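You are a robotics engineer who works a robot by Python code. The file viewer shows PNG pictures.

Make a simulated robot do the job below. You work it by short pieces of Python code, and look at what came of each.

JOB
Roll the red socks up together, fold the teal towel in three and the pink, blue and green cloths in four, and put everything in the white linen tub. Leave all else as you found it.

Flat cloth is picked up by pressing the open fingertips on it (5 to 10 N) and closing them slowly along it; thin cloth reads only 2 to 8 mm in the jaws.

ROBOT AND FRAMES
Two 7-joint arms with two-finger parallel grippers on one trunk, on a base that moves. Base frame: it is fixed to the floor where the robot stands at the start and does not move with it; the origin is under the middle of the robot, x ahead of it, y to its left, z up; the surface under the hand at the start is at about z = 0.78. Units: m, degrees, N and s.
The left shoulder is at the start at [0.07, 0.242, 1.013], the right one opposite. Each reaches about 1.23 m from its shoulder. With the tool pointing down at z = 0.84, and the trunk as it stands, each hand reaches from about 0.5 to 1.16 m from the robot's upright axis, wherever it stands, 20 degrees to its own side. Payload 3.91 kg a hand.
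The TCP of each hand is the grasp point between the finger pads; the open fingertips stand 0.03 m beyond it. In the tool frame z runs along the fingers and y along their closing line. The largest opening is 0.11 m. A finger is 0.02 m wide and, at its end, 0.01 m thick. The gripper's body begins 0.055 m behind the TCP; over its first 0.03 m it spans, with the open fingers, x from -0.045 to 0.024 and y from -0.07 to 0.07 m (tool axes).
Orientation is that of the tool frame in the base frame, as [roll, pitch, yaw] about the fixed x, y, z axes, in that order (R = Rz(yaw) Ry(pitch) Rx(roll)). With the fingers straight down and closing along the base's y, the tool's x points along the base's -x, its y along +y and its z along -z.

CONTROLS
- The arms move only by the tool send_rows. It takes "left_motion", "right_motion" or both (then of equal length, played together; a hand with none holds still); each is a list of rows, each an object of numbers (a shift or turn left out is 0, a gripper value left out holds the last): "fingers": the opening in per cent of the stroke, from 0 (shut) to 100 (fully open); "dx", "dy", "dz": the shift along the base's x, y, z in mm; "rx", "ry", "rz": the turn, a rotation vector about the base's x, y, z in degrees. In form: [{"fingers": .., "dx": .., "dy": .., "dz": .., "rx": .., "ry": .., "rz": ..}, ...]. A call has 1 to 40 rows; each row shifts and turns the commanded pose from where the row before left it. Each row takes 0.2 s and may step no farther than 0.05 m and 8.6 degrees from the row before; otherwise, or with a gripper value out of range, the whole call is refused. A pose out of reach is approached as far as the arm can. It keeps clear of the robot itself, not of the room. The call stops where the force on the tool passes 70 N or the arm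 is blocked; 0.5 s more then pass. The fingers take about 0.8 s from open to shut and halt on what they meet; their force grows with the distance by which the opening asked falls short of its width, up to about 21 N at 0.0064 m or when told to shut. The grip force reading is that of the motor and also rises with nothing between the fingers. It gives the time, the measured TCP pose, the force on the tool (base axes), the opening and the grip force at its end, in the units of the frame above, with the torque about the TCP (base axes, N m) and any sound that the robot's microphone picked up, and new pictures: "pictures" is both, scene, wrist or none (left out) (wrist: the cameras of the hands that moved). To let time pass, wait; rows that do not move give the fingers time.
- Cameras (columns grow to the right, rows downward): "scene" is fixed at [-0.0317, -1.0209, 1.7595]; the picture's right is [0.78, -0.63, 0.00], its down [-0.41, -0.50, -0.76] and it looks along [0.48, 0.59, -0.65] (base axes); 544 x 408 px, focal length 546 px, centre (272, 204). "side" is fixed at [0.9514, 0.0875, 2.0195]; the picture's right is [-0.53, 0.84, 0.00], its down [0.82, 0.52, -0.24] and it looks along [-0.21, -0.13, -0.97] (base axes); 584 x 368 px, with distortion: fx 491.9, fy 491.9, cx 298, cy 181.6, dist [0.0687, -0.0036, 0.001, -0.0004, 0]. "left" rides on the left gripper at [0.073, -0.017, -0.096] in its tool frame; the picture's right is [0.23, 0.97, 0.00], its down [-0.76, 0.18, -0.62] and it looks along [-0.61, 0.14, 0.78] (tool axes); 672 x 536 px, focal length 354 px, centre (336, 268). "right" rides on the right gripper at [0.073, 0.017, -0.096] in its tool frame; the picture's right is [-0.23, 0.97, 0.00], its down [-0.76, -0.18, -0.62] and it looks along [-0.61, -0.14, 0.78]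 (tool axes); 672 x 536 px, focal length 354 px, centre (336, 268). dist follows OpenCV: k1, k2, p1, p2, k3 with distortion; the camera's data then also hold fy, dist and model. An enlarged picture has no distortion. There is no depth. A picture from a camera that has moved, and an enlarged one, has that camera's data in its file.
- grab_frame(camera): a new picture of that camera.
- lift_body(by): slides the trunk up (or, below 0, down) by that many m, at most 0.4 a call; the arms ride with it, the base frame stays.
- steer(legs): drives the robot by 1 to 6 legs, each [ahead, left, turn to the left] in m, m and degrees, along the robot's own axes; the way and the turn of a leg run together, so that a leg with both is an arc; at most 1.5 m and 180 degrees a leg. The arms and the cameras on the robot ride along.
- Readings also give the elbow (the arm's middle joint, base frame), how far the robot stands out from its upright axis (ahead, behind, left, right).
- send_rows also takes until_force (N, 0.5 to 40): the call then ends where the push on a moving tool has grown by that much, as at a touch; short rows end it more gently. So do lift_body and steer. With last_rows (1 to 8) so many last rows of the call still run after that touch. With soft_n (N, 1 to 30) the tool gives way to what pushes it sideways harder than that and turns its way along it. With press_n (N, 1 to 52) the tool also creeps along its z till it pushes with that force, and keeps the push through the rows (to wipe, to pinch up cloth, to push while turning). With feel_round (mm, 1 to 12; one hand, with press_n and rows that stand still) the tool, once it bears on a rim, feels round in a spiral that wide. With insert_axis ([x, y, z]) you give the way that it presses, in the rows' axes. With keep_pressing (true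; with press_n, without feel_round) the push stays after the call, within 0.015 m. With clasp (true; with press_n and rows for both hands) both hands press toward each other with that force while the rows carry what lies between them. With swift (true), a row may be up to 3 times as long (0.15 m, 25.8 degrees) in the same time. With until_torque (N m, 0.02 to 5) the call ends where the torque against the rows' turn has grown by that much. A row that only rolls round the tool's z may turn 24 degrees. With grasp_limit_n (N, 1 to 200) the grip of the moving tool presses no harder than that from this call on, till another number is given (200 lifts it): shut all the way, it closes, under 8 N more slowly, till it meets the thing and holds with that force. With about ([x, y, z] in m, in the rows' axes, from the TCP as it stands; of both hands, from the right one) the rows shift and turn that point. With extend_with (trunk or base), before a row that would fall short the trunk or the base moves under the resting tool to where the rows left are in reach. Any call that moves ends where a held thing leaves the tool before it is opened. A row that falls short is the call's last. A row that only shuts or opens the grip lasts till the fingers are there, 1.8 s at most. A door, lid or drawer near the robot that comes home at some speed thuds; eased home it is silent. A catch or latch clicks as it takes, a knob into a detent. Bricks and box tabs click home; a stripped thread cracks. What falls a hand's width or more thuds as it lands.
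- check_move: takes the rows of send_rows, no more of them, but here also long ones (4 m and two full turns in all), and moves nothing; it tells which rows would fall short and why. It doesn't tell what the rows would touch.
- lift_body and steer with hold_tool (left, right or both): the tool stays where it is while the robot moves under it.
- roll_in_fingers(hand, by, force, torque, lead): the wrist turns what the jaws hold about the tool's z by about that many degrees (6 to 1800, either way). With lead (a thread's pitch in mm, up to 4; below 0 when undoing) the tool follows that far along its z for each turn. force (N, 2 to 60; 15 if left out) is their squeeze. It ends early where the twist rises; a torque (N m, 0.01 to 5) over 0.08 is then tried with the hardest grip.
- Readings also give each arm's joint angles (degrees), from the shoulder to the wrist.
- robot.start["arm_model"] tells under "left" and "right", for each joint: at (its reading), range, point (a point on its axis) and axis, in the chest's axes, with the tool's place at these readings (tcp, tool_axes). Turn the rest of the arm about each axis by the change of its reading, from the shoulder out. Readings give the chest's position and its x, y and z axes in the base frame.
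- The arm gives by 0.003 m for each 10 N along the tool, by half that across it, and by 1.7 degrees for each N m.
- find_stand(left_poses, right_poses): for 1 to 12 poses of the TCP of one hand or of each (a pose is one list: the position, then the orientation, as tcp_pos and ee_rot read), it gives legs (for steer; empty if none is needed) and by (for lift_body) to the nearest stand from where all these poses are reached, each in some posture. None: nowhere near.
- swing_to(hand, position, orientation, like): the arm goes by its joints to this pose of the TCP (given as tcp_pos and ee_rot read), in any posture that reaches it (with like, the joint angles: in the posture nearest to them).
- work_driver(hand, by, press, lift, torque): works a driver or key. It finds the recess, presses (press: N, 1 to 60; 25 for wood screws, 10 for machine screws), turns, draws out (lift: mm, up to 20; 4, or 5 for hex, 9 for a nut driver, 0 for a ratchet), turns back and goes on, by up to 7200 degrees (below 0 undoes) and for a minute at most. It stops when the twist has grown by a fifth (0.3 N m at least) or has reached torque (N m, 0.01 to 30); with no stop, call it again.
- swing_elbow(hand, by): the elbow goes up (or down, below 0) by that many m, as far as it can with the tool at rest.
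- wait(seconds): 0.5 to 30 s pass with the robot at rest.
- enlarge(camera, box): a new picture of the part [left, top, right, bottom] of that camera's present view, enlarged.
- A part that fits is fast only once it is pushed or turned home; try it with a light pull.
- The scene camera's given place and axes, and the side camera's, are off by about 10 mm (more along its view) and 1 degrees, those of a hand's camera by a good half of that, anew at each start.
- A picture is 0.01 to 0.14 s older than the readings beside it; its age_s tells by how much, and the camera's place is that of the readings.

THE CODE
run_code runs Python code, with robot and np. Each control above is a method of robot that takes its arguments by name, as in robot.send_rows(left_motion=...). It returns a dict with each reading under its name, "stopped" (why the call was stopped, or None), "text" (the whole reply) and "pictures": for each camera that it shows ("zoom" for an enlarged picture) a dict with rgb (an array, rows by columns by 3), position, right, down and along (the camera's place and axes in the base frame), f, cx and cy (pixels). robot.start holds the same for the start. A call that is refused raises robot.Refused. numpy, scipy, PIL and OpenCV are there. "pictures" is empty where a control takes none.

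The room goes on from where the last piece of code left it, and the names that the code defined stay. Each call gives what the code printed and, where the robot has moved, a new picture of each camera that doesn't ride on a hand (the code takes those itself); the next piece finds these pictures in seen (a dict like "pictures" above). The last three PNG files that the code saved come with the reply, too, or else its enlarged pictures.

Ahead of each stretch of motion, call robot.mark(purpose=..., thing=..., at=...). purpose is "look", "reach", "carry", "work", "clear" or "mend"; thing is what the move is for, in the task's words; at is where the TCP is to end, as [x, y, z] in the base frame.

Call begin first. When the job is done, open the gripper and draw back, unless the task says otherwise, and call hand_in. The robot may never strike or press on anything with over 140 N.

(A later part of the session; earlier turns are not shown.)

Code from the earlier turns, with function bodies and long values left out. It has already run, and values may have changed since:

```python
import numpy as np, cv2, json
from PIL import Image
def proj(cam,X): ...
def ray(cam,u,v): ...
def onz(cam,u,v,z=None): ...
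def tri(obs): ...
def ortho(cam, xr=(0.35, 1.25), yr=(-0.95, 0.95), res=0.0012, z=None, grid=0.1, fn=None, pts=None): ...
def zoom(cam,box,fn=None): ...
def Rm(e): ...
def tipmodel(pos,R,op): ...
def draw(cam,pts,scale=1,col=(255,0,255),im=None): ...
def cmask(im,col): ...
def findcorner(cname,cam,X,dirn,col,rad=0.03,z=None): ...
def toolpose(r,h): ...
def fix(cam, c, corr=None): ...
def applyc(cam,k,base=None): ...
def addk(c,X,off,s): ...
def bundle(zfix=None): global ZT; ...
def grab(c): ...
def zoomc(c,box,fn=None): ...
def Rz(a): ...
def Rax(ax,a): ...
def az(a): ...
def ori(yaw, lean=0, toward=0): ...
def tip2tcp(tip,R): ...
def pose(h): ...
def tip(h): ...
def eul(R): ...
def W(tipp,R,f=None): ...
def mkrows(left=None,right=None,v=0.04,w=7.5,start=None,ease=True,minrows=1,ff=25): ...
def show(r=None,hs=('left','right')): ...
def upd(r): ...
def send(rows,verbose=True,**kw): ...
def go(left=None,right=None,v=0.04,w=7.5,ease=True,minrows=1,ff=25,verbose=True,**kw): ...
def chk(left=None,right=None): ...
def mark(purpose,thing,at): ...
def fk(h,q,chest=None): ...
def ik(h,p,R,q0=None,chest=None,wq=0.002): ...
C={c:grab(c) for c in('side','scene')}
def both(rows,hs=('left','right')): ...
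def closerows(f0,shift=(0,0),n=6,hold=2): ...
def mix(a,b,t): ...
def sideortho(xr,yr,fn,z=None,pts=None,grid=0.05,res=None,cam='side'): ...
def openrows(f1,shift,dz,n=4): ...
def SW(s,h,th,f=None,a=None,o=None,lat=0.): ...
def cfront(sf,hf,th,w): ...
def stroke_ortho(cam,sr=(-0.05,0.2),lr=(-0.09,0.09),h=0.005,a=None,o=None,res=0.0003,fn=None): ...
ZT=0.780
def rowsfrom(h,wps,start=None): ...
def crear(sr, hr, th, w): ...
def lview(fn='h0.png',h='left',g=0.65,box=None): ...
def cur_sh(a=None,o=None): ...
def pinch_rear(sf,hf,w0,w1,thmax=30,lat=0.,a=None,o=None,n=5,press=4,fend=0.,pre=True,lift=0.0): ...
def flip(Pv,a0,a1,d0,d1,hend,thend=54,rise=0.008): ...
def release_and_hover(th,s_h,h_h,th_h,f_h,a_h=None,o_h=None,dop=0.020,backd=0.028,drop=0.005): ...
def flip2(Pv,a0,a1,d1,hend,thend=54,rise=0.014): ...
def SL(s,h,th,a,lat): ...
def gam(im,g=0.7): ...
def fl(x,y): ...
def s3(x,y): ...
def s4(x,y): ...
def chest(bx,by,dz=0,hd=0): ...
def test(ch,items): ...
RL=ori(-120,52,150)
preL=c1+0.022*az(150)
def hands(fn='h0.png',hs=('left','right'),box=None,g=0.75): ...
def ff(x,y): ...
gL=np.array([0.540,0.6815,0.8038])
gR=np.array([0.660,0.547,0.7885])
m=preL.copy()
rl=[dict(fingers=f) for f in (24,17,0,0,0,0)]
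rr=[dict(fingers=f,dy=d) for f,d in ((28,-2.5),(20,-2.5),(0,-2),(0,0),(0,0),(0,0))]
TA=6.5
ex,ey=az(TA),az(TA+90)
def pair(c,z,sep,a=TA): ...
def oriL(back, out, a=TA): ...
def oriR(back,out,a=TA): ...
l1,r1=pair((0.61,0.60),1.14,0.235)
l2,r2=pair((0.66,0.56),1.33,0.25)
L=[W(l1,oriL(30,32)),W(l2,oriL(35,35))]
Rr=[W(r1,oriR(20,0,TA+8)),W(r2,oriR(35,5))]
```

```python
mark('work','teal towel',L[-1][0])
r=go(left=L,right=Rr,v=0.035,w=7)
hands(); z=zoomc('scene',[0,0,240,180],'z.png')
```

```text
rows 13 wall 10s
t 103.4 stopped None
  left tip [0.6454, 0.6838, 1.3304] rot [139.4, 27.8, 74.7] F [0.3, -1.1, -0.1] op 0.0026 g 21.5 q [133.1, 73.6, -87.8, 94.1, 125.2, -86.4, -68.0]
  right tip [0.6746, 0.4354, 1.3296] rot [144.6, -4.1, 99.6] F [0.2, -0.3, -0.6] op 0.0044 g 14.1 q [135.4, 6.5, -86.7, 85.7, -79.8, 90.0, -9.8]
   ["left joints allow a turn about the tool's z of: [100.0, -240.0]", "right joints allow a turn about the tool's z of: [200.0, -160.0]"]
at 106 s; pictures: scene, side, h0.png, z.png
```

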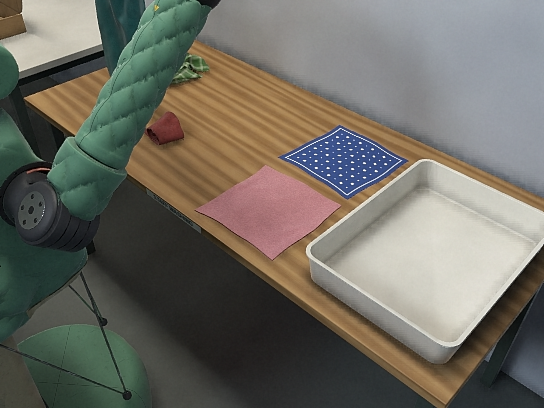

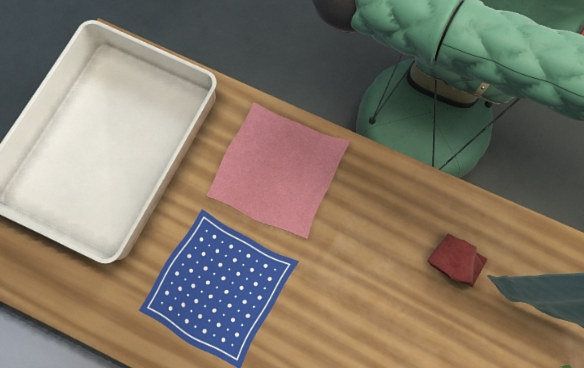

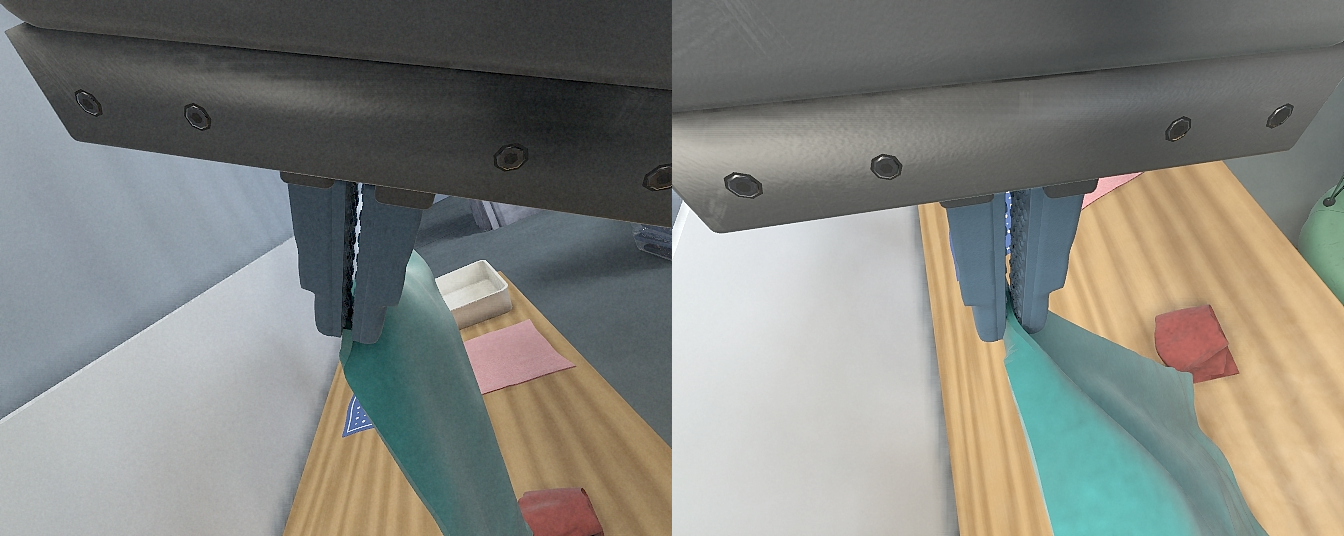

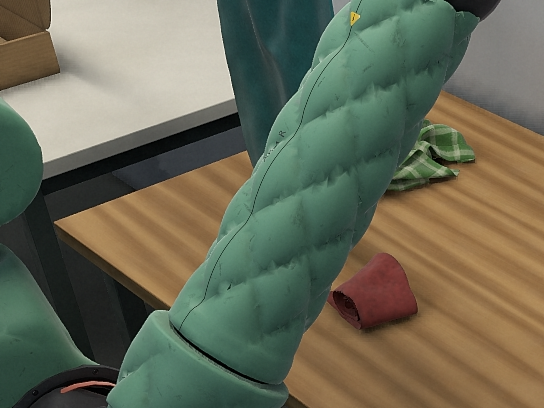

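```python
show()
C['side']=grab('side'); C['right']=grab('right'); C['left']=grab('left')
zs=zoomc('side',[470,240,584,340],'a.png')
zr=zoomc('right',[60,60,260,240]); Image.fromarray(gam(zr['rgb'][::-1,::-1])).save('b.png')
print(tri([(C['side'],488.5,276.5),(C['right'],*ff(521,374))]))
```

```text
t 103.4 stopped None
  left tip [0.6454, 0.6838, 1.3304] rot [139.4, 27.8, 74.7] F [0.3, -1.1, -0.1] op 0.0026 g 21.5 q [133.1, 73.6, -87.8, 94.1, 125.2, -86.4, -68.0]
  right tip [0.6746, 0.4354, 1.3296] rot [144.6, -4.1, 99.6] F [0.2, -0.3, -0.6] op 0.0044 g 14.1 q [135.4, 6.5, -86.7, 85.7, -79.8, 90.0, -9.8]
(array([0.66099864, 0.40911281, 0.8705467 ]), [array([0.1, 0.3]), array([-0.2,  0.3])])
at 108 s; pictures: a.png, b.png
```

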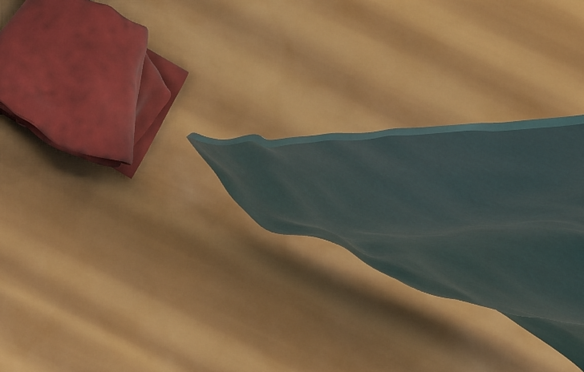

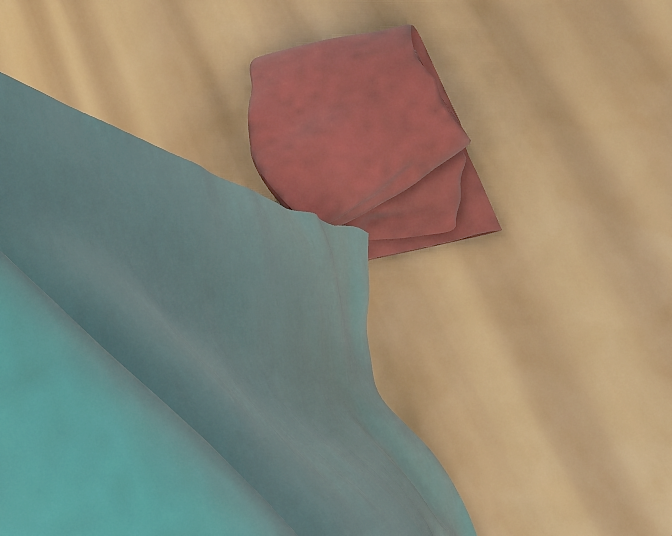

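```python
LANE=np.array([0.92,0.228,0.])
def lane(x): return LANE+ex*(x-0.92)
l1,r1=pair((0.80,0.42),1.35,0.256); l2,r2=pair(lane(1.02),1.325,0.262); l3,r3=pair(lane(1.115),1.27,0.265)
L=[W(l1,oriL(35,35)),W(l2,oriL(38,35)),W(l3,oriL(40,35))]; Rr=[W(r1,oriR(35,8)),W(r2,oriR(38,10)),W(r3,oriR(40,12))]
c=chk(left=L,right=Rr)
if 'every row' in c['text']:
    mark('carry','teal towel',L[-1][0])
    r=go(left=L,right=Rr,v=0.035,w=7)
    hands(); z=zoomc('scene',[180,0,420,180],'z.png')
```

```text
check 14 every row is in reach
rows 19 wall 14s
t 112.7 stopped None
  left tip [1.1005, 0.3823, 1.2686] rot [134.6, 26.3, 72.2] F [0.5, -1.4, 0.1] op 0.0026 g 21.4 q [115.4, 26.8, -91.1, 53.2, 119.3, -62.9, -76.0]
  right tip [1.1305, 0.1192, 1.2688] rot [139.5, -9.3, 104.0] F [0.2, 0.2, -0.5] op 0.0044 g 13.9 q [116.5, 22.6, -88.9, 56.0, -88.4, 72.8, -57.8]
   ["left joints allow a turn about the tool's z of: [90.0, -260.0]", "right joints allow a turn about the tool's z of: [230.0, -110.0]"]
at 115 s; pictures: scene, side, h0.png, z.png
```

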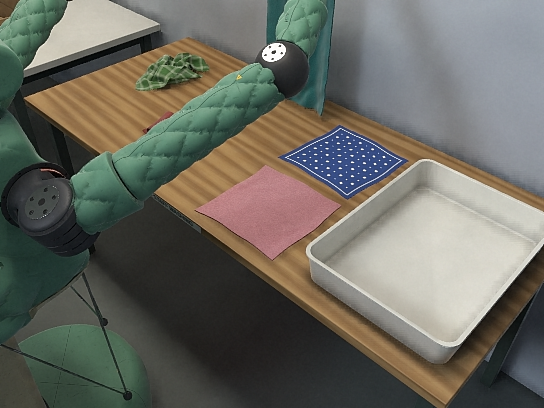

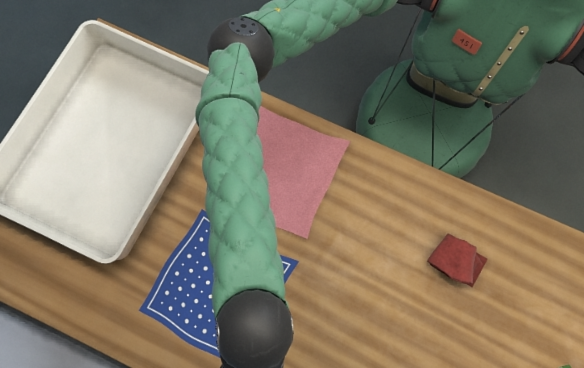

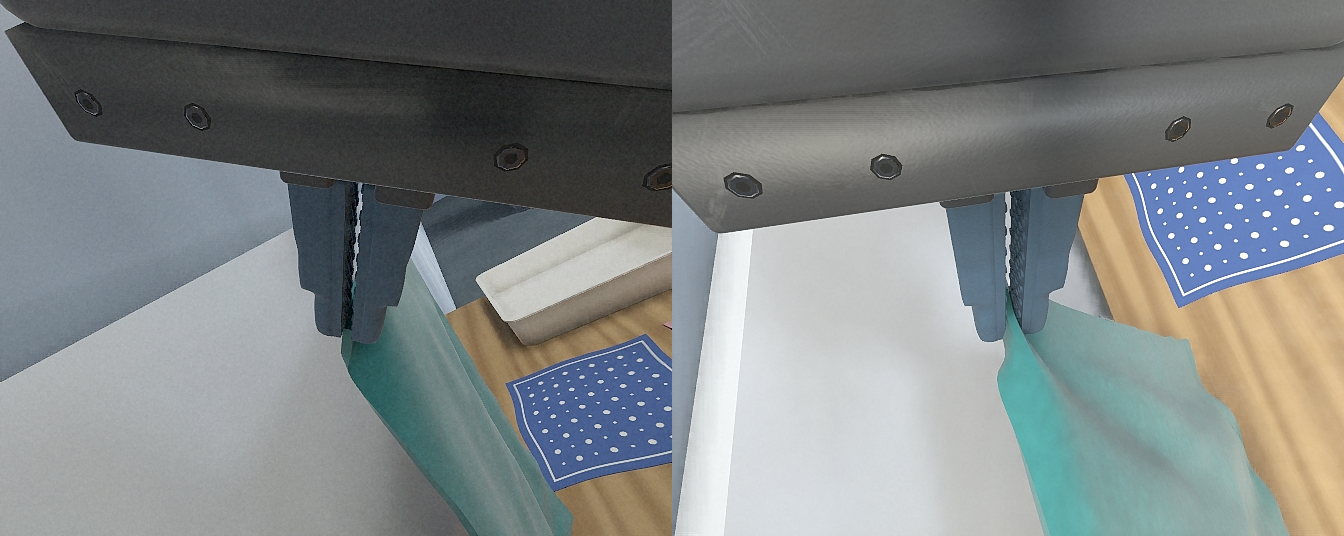

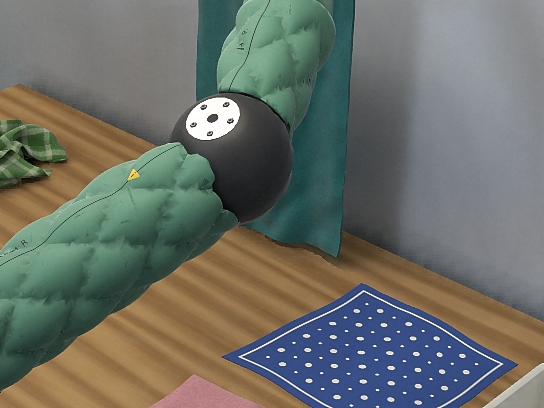

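```python
print(tri([(z,336,258),(C['right'],*ff(517,339))]))
path=[(1.103,1.243,40),(1.065,1.212,40),(0.985,1.135,36),(0.875,1.03,30),(0.775,0.93,22)]
L=[];Rr=[]
for x,zz,b in path:
    l,r_=pair(lane(x),zz,0.267); L.append(W(l,oriL(b,35))); Rr.append(W(r_,oriR(b,12)))
c=chk(left=L,right=Rr)
if 'every row' in c['text']:
    mark('work','teal towel',L[-1][0])
    r=go(left=L,right=Rr,v=0.028,w=7)
    hands(); z=zoomc('scene',[150,40,360,190],'z.png')
    ortho(z,xr=(0.65,1.22),yr=(0.0,0.5),res=0.0007,z=ZT+0.004,grid=0.05,fn='a.png')
```

```text
(array([1.13816919, 0.09492352, 0.79810219]), [array([ 2.2, -0.2]), array([-2.3, -1.1])])
check 11 every row is in reach
rows 19 wall 13s
t 120.4 stopped None
  left tip [0.7588, 0.3438, 0.931] rot [153.6, 32.1, 81.7] F [0.5, -1.1, -0.2] op 0.0026 g 21.1 q [112.7, 57.4, -106.6, 119.2, 103.4, -45.7, -38.6]
  right tip [0.7888, 0.0781, 0.932] rot [157.5, -11.3, 101.0] F [0.4, 0.3, -0.7] op 0.0048 g 13.1 q [108.9, 49.4, -97.8, 120.0, -93.4, 70.6, -19.2]
   ["left joints allow a turn about the tool's z of: [130.0, -230.0]", "right joints allow a turn about the tool's z of: [190.0, -150.0]"]
at 121 s; pictures: scene, side, h0.png, z.png, a.png
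```

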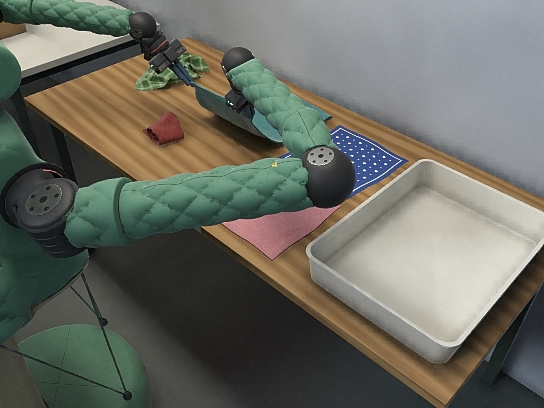

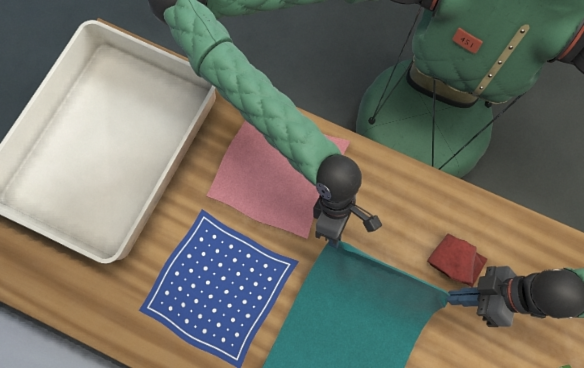

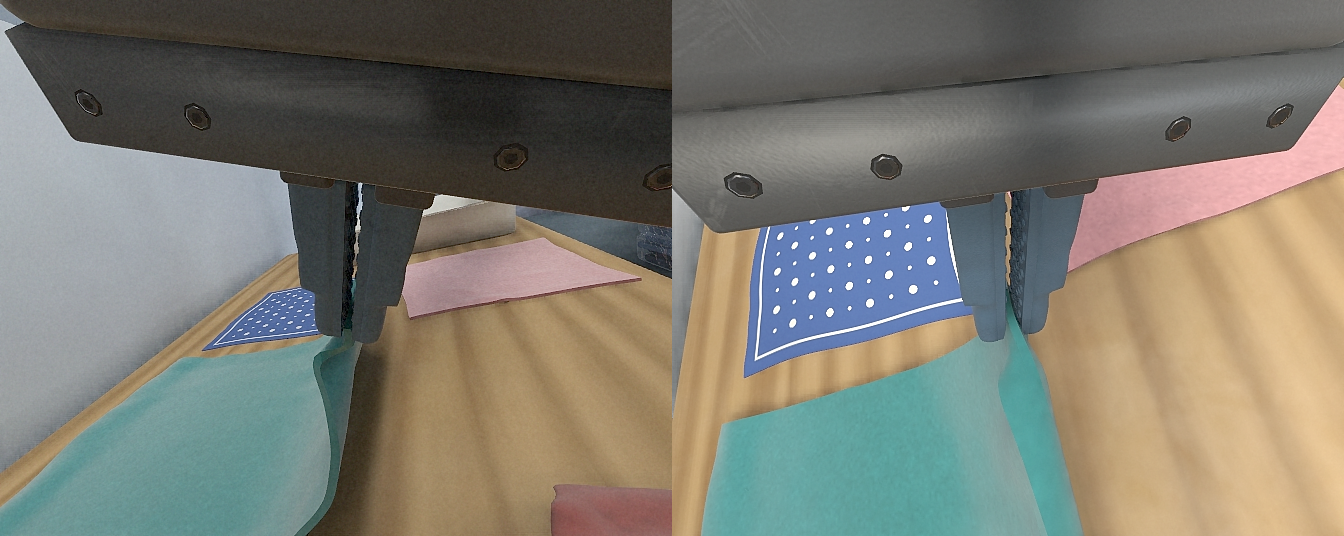

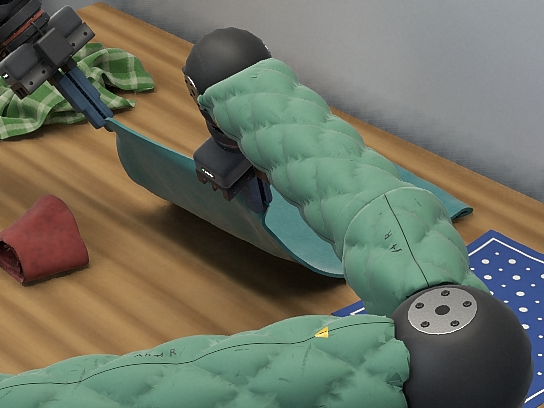

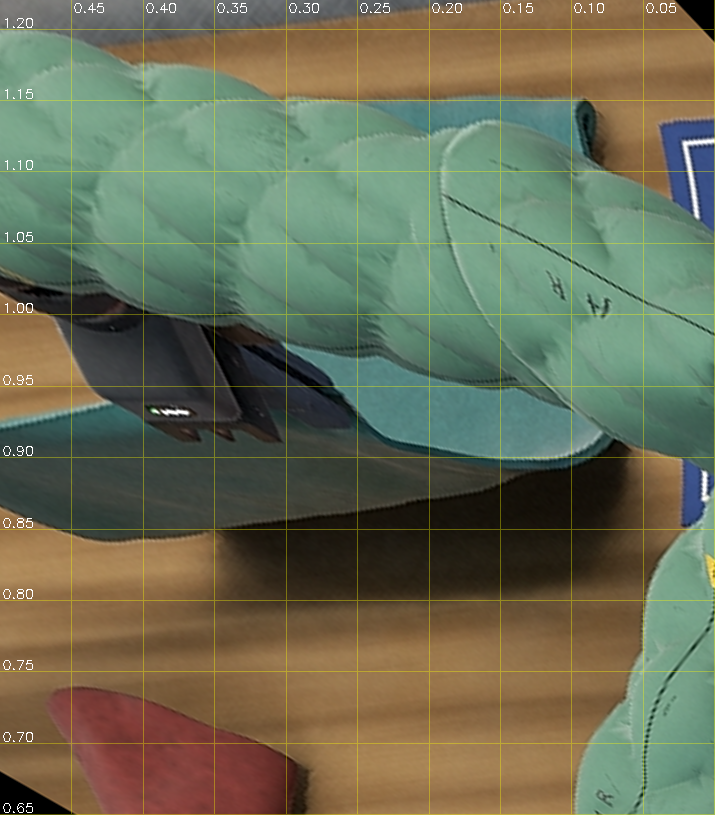

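```python
z=zoomc('scene',[295,95,345,133]); Image.fromarray(gam(z['rgb'])).resize((1088,816),Image.BICUBIC).save('a.png')
zr=zoomc('right',[480,0,672,200]); zl=zoomc('left',[380,0,672,240])
Image.fromarray(np.hstack([gam(zl['rgb'][::-1,::-1]),gam(zr['rgb'][::-1,::-1])])).save('b.png')
ortho(C['right'],xr=(0.7,1.22),yr=(0.0,0.5),res=0.0007,z=ZT+0.006,grid=0.05,fn='c.png');
```

```text
at 121 s; pictures: a.png, b.png, c.png
```

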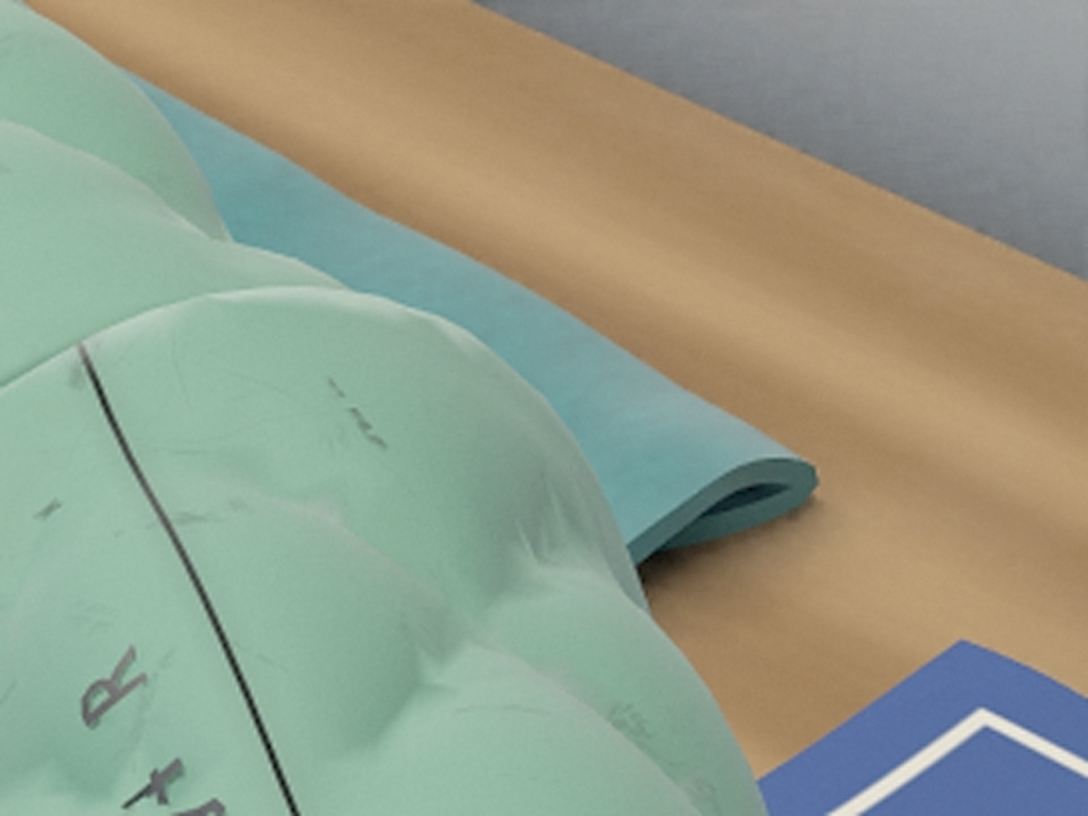

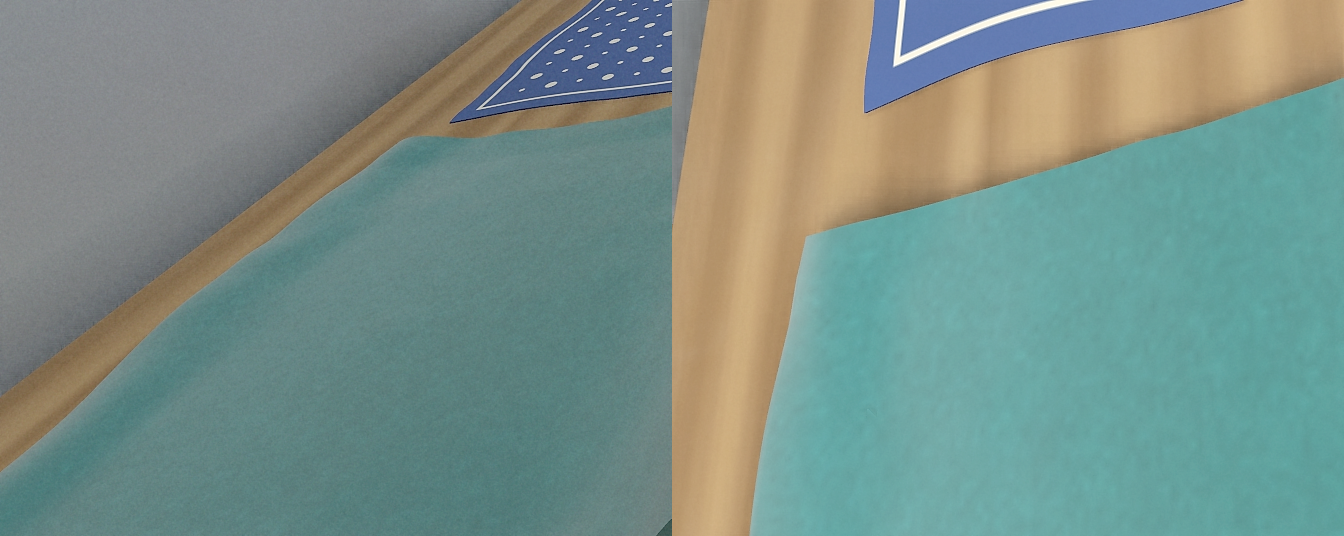

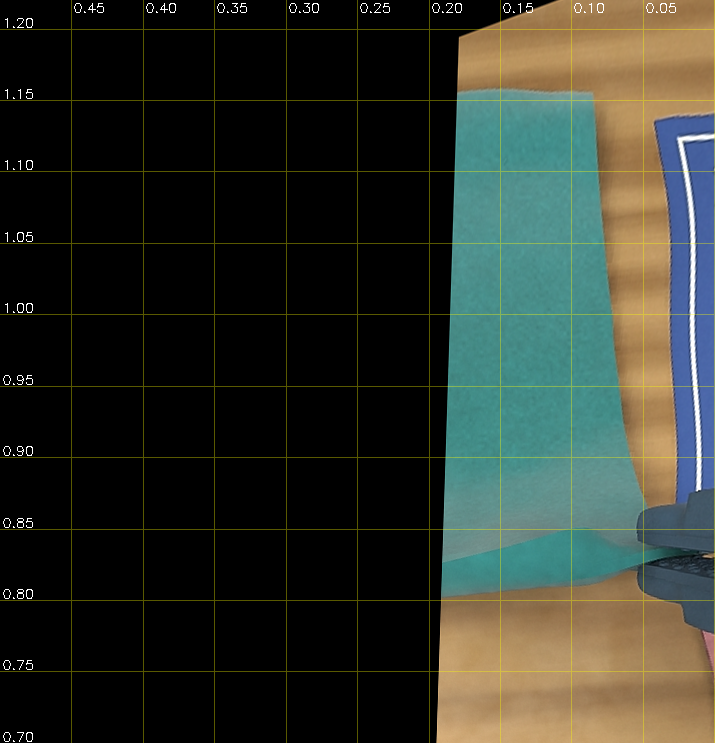

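```python
path=[(0.735,0.955,22),(0.69,0.985,22)]
L=[];Rr=[]
for x,zz,b in path:
    l,r_=pair(lane(x),zz,0.267); L.append(W(l,oriL(b,35))); Rr.append(W(r_,oriR(b,12)))
mark('mend','teal towel',L[-1][0])
r=go(left=L,right=Rr,v=0.02,w=7)
hands(); z=zoomc('scene',[150,40,360,190],'z.png')
ortho(z,xr=(0.65,1.22),yr=(0.0,0.5),res=0.0007,z=ZT+0.004,grid=0.05,fn='a.png');
```

```text
rows 7 wall 5s
t 122.8 stopped None
  left tip [0.6773, 0.335, 0.9851] rot [153.6, 32.0, 81.8] F [0.5, -1.0, -0.1] op 0.0026 g 20.5 q [118.3, 62.0, -104.4, 128.2, 104.3, -49.9, -32.0]
  right tip [0.7071, 0.0694, 0.9841] rot [157.9, -11.0, 100.9] F [0.5, 0.4, -0.4] op 0.0048 g 13.3 q [114.1, 52.0, -95.0, 128.2, -88.4, 75.2, -13.9]
   ["left joints allow a turn about the tool's z of: [140.0, -220.0]", "right joints allow a turn about the tool's z of: [180.0, -150.0]"]
at 123 s; pictures: scene, side, h0.png, z.png, a.png
```

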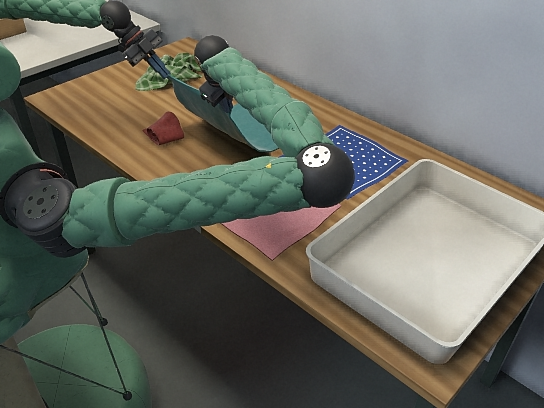

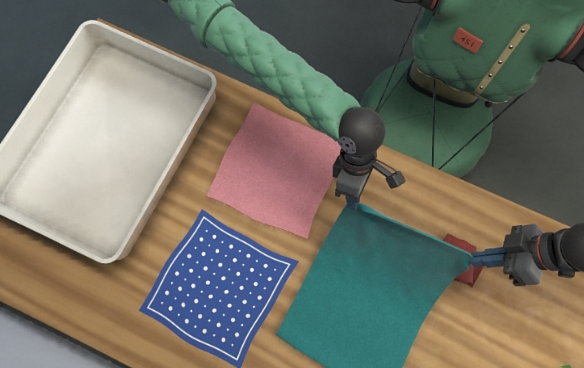

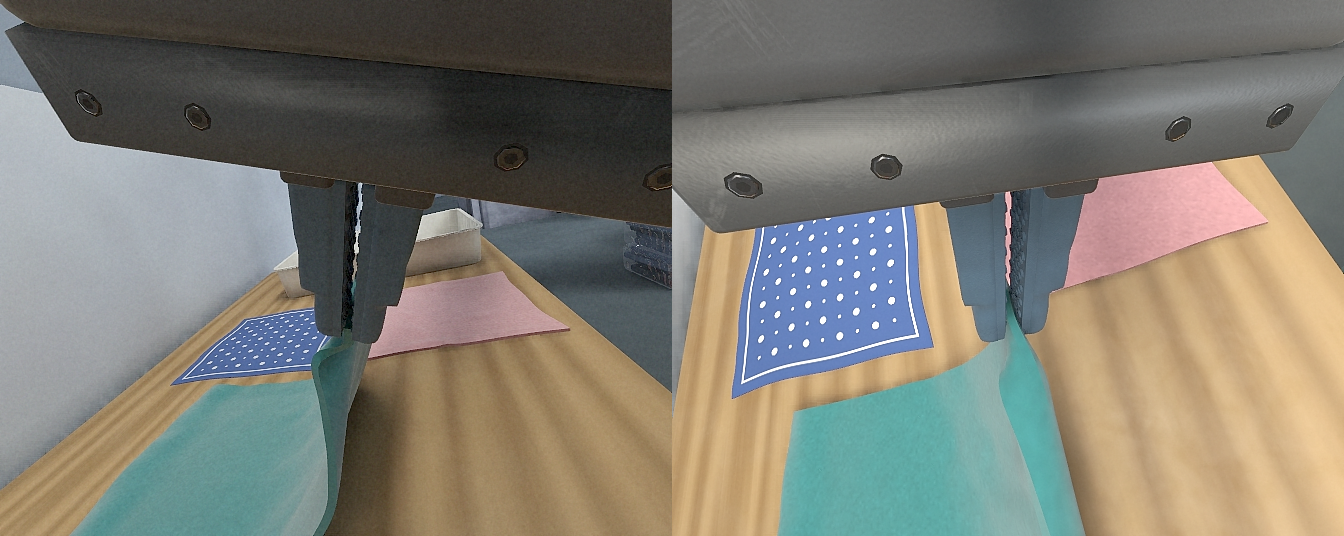

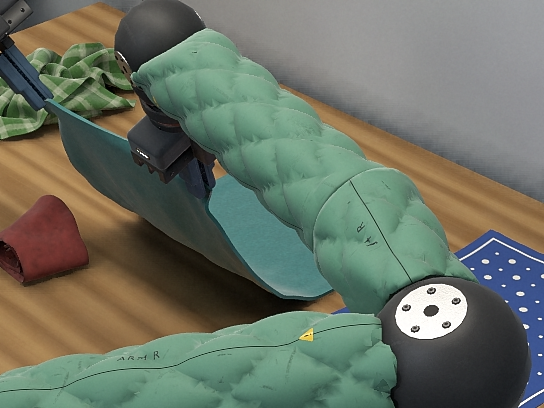

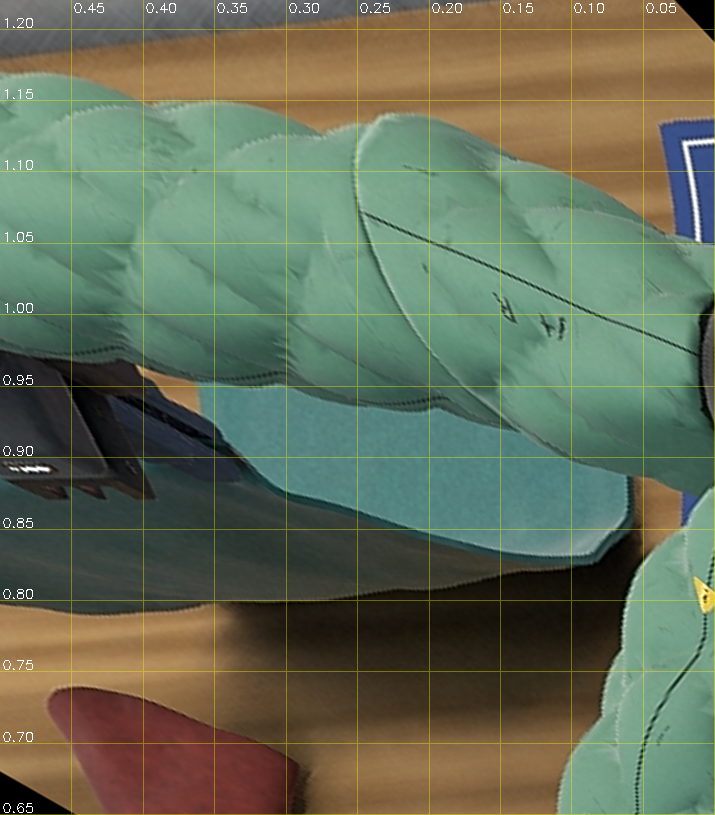

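```python
zs=zoomc('side',[255,285,355,368]); Image.fromarray(gam(zs['rgb'])).resize((1168,744),Image.BICUBIC).save('a.png')
zr=zoomc('right',[430,0,630,200]); zl=zoomc('left',[380,0,620,200])
Image.fromarray(np.hstack([gam(zl['rgb'][::-1,::-1]),gam(zr['rgb'][::-1,::-1])])).save('b.png')
a=ortho(C['right'],xr=(0.7,1.22),yr=(0.0,0.45),res=0.0007,z=ZT+0.006,grid=0.05);b=ortho(grab('side'),xr=(0.7,1.22),yr=(0.0,0.45),res=0.0007,z=ZT+0.006,grid=0.05)
Image.fromarray(np.hstack([a,b])).save('c.png')
```

```text
at 123 s; pictures: a.png, b.png, c.png
```

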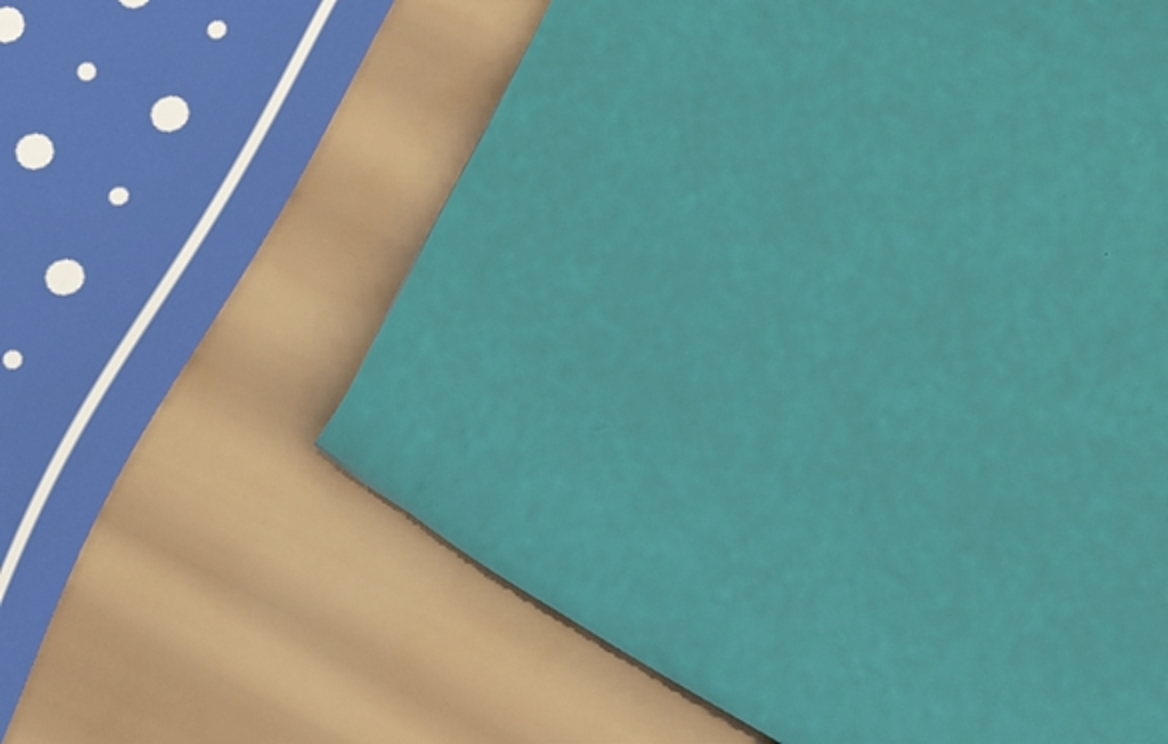

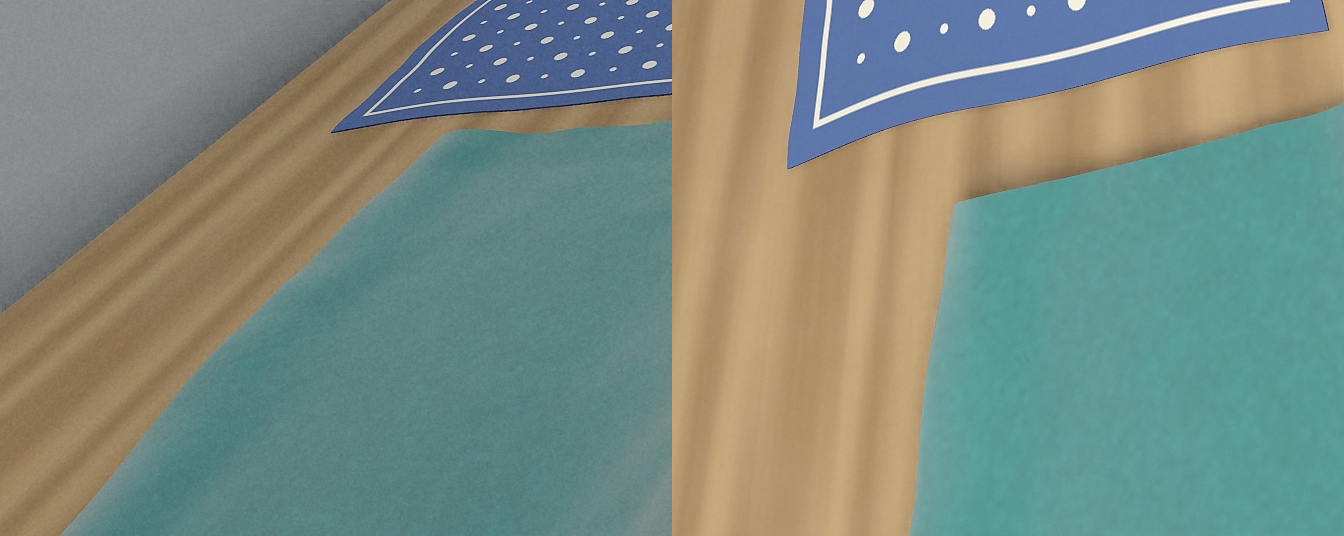

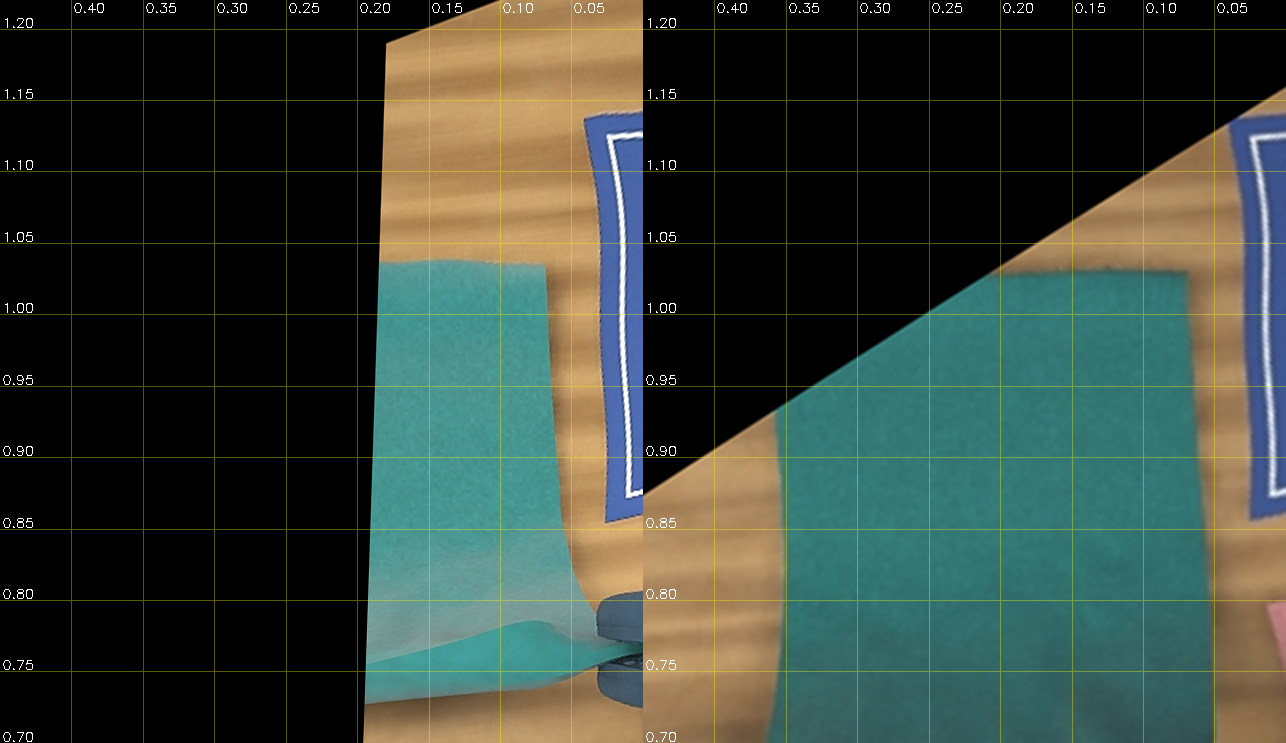

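```python
def towelpath(path,sep=0.267,outL=35,outR=12):
    L=[];Rr=[]
    for x,zz,b in path:
        l,r_=pair(lane(x),zz,sep); L.append(W(l,oriL(b,outL))); Rr.append(W(r_,oriR(b,outR)))
    return L,Rr
L,Rr=towelpath([(0.735,1.10,24),(0.775,1.21,28),(0.785,1.275,30)])
mark('mend','teal towel',L[-1][0])
r=go(left=L,right=Rr,v=0.025,w=7)
hands(); z=zoomc('scene',[130,0,340,160],'z.png')
```

```text
rows 14 wall 12s
t 127.1 stopped None
  left tip [0.7701, 0.3451, 1.2755] rot [145.4, 29.8, 77.4] F [0.3, -1.3, -0.2] op 0.0026 g 21.3 q [129.3, 50.3, -93.5, 102.0, 119.8, -65.5, -43.5]
  right tip [0.8005, 0.0803, 1.2751] rot [149.2, -10.2, 102.9] F [0.0, 0.4, -0.7] op 0.0044 g 13.1 q [126.9, 42.5, -86.4, 101.6, -78.0, 86.4, -30.2]
   ["left joints allow a turn about the tool's z of: [130.0, -240.0]", "right joints allow a turn about the tool's z of: [220.0, -140.0]"]
at 130 s; pictures: scene, side, h0.png, z.png
```

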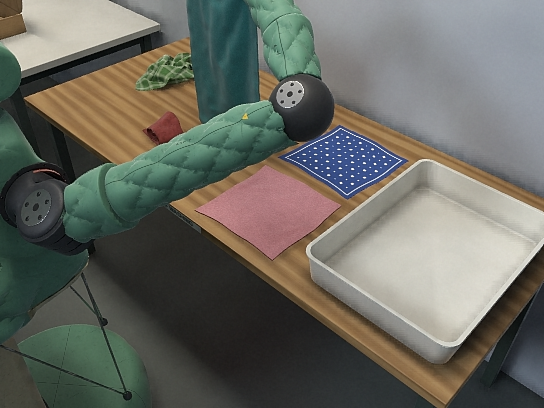

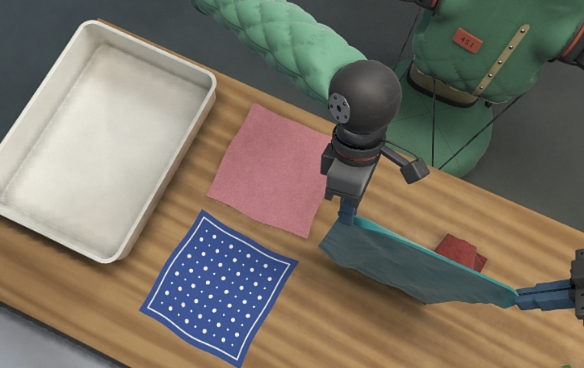

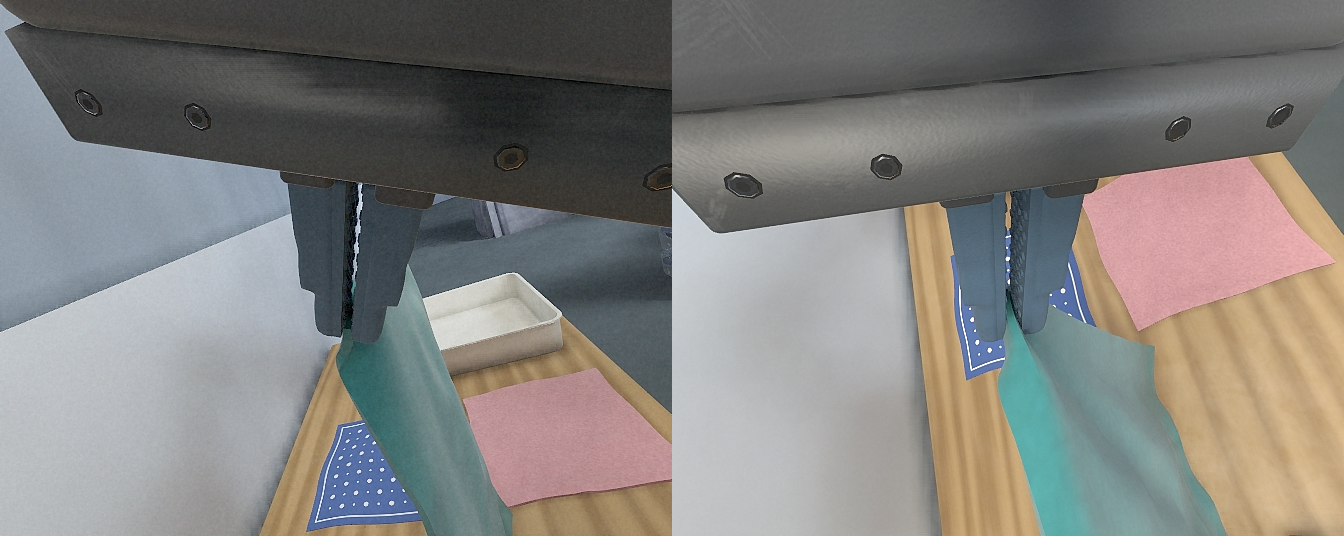

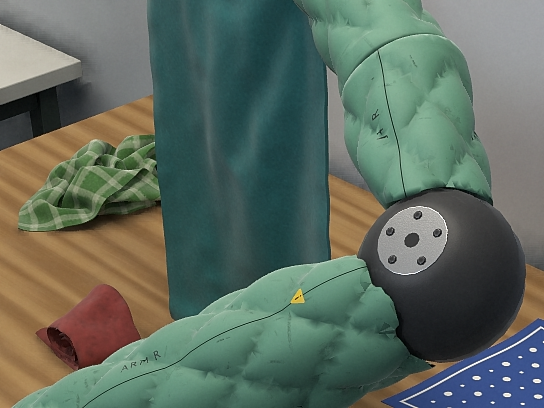

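```python
C['side']=grab('side')
print(tri([(C['side'],319,244),(C['right'],*ff(482,346))]))
L,Rr=towelpath([(0.80,1.262,30),(0.84,1.24,30),(0.90,1.19,28),(1.0,1.085,25),(1.10,0.98,22)])
c=chk(left=L,right=Rr)
if 'every row' in c['text']:
    mark('work','teal towel',L[-1][0])
    r=go(left=L,right=Rr,v=0.028,w=7)
    hands(); z=zoomc('scene',[150,40,360,190],'z.png')
    sideortho((0.65,1.15),(0.0,0.5),'a.png',z=ZT+0.004);
```

```text
(array([0.78799071, 0.04066478, 0.76192462]), [array([-0.8, -1.3]), array([ 0.5, -2.3])])
check 10 every row is in reach
rows 18 wall 15s
t 137.6 stopped None
  left tip [1.0832, 0.3804, 0.9791] rot [153.3, 32.3, 81.5] F [0.4, -1.0, 0.1] op 0.0026 g 21.1 q [102.7, 32.4, -97.0, 65.1, 121.7, -58.8, -70.7]
  right tip [1.1143, 0.1154, 0.9803] rot [157.7, -11.2, 101.1] F [0.0, 0.4, -0.5] op 0.0048 g 13.9 q [103.8, 27.4, -94.6, 66.3, -84.0, 71.4, -52.6]
   ["left joints allow a turn about the tool's z of: [100.0, -260.0]", "right joints allow a turn about the tool's z of: [230.0, -110.0]"]
at 138 s; pictures: scene, side, h0.png, z.png, a.png
```

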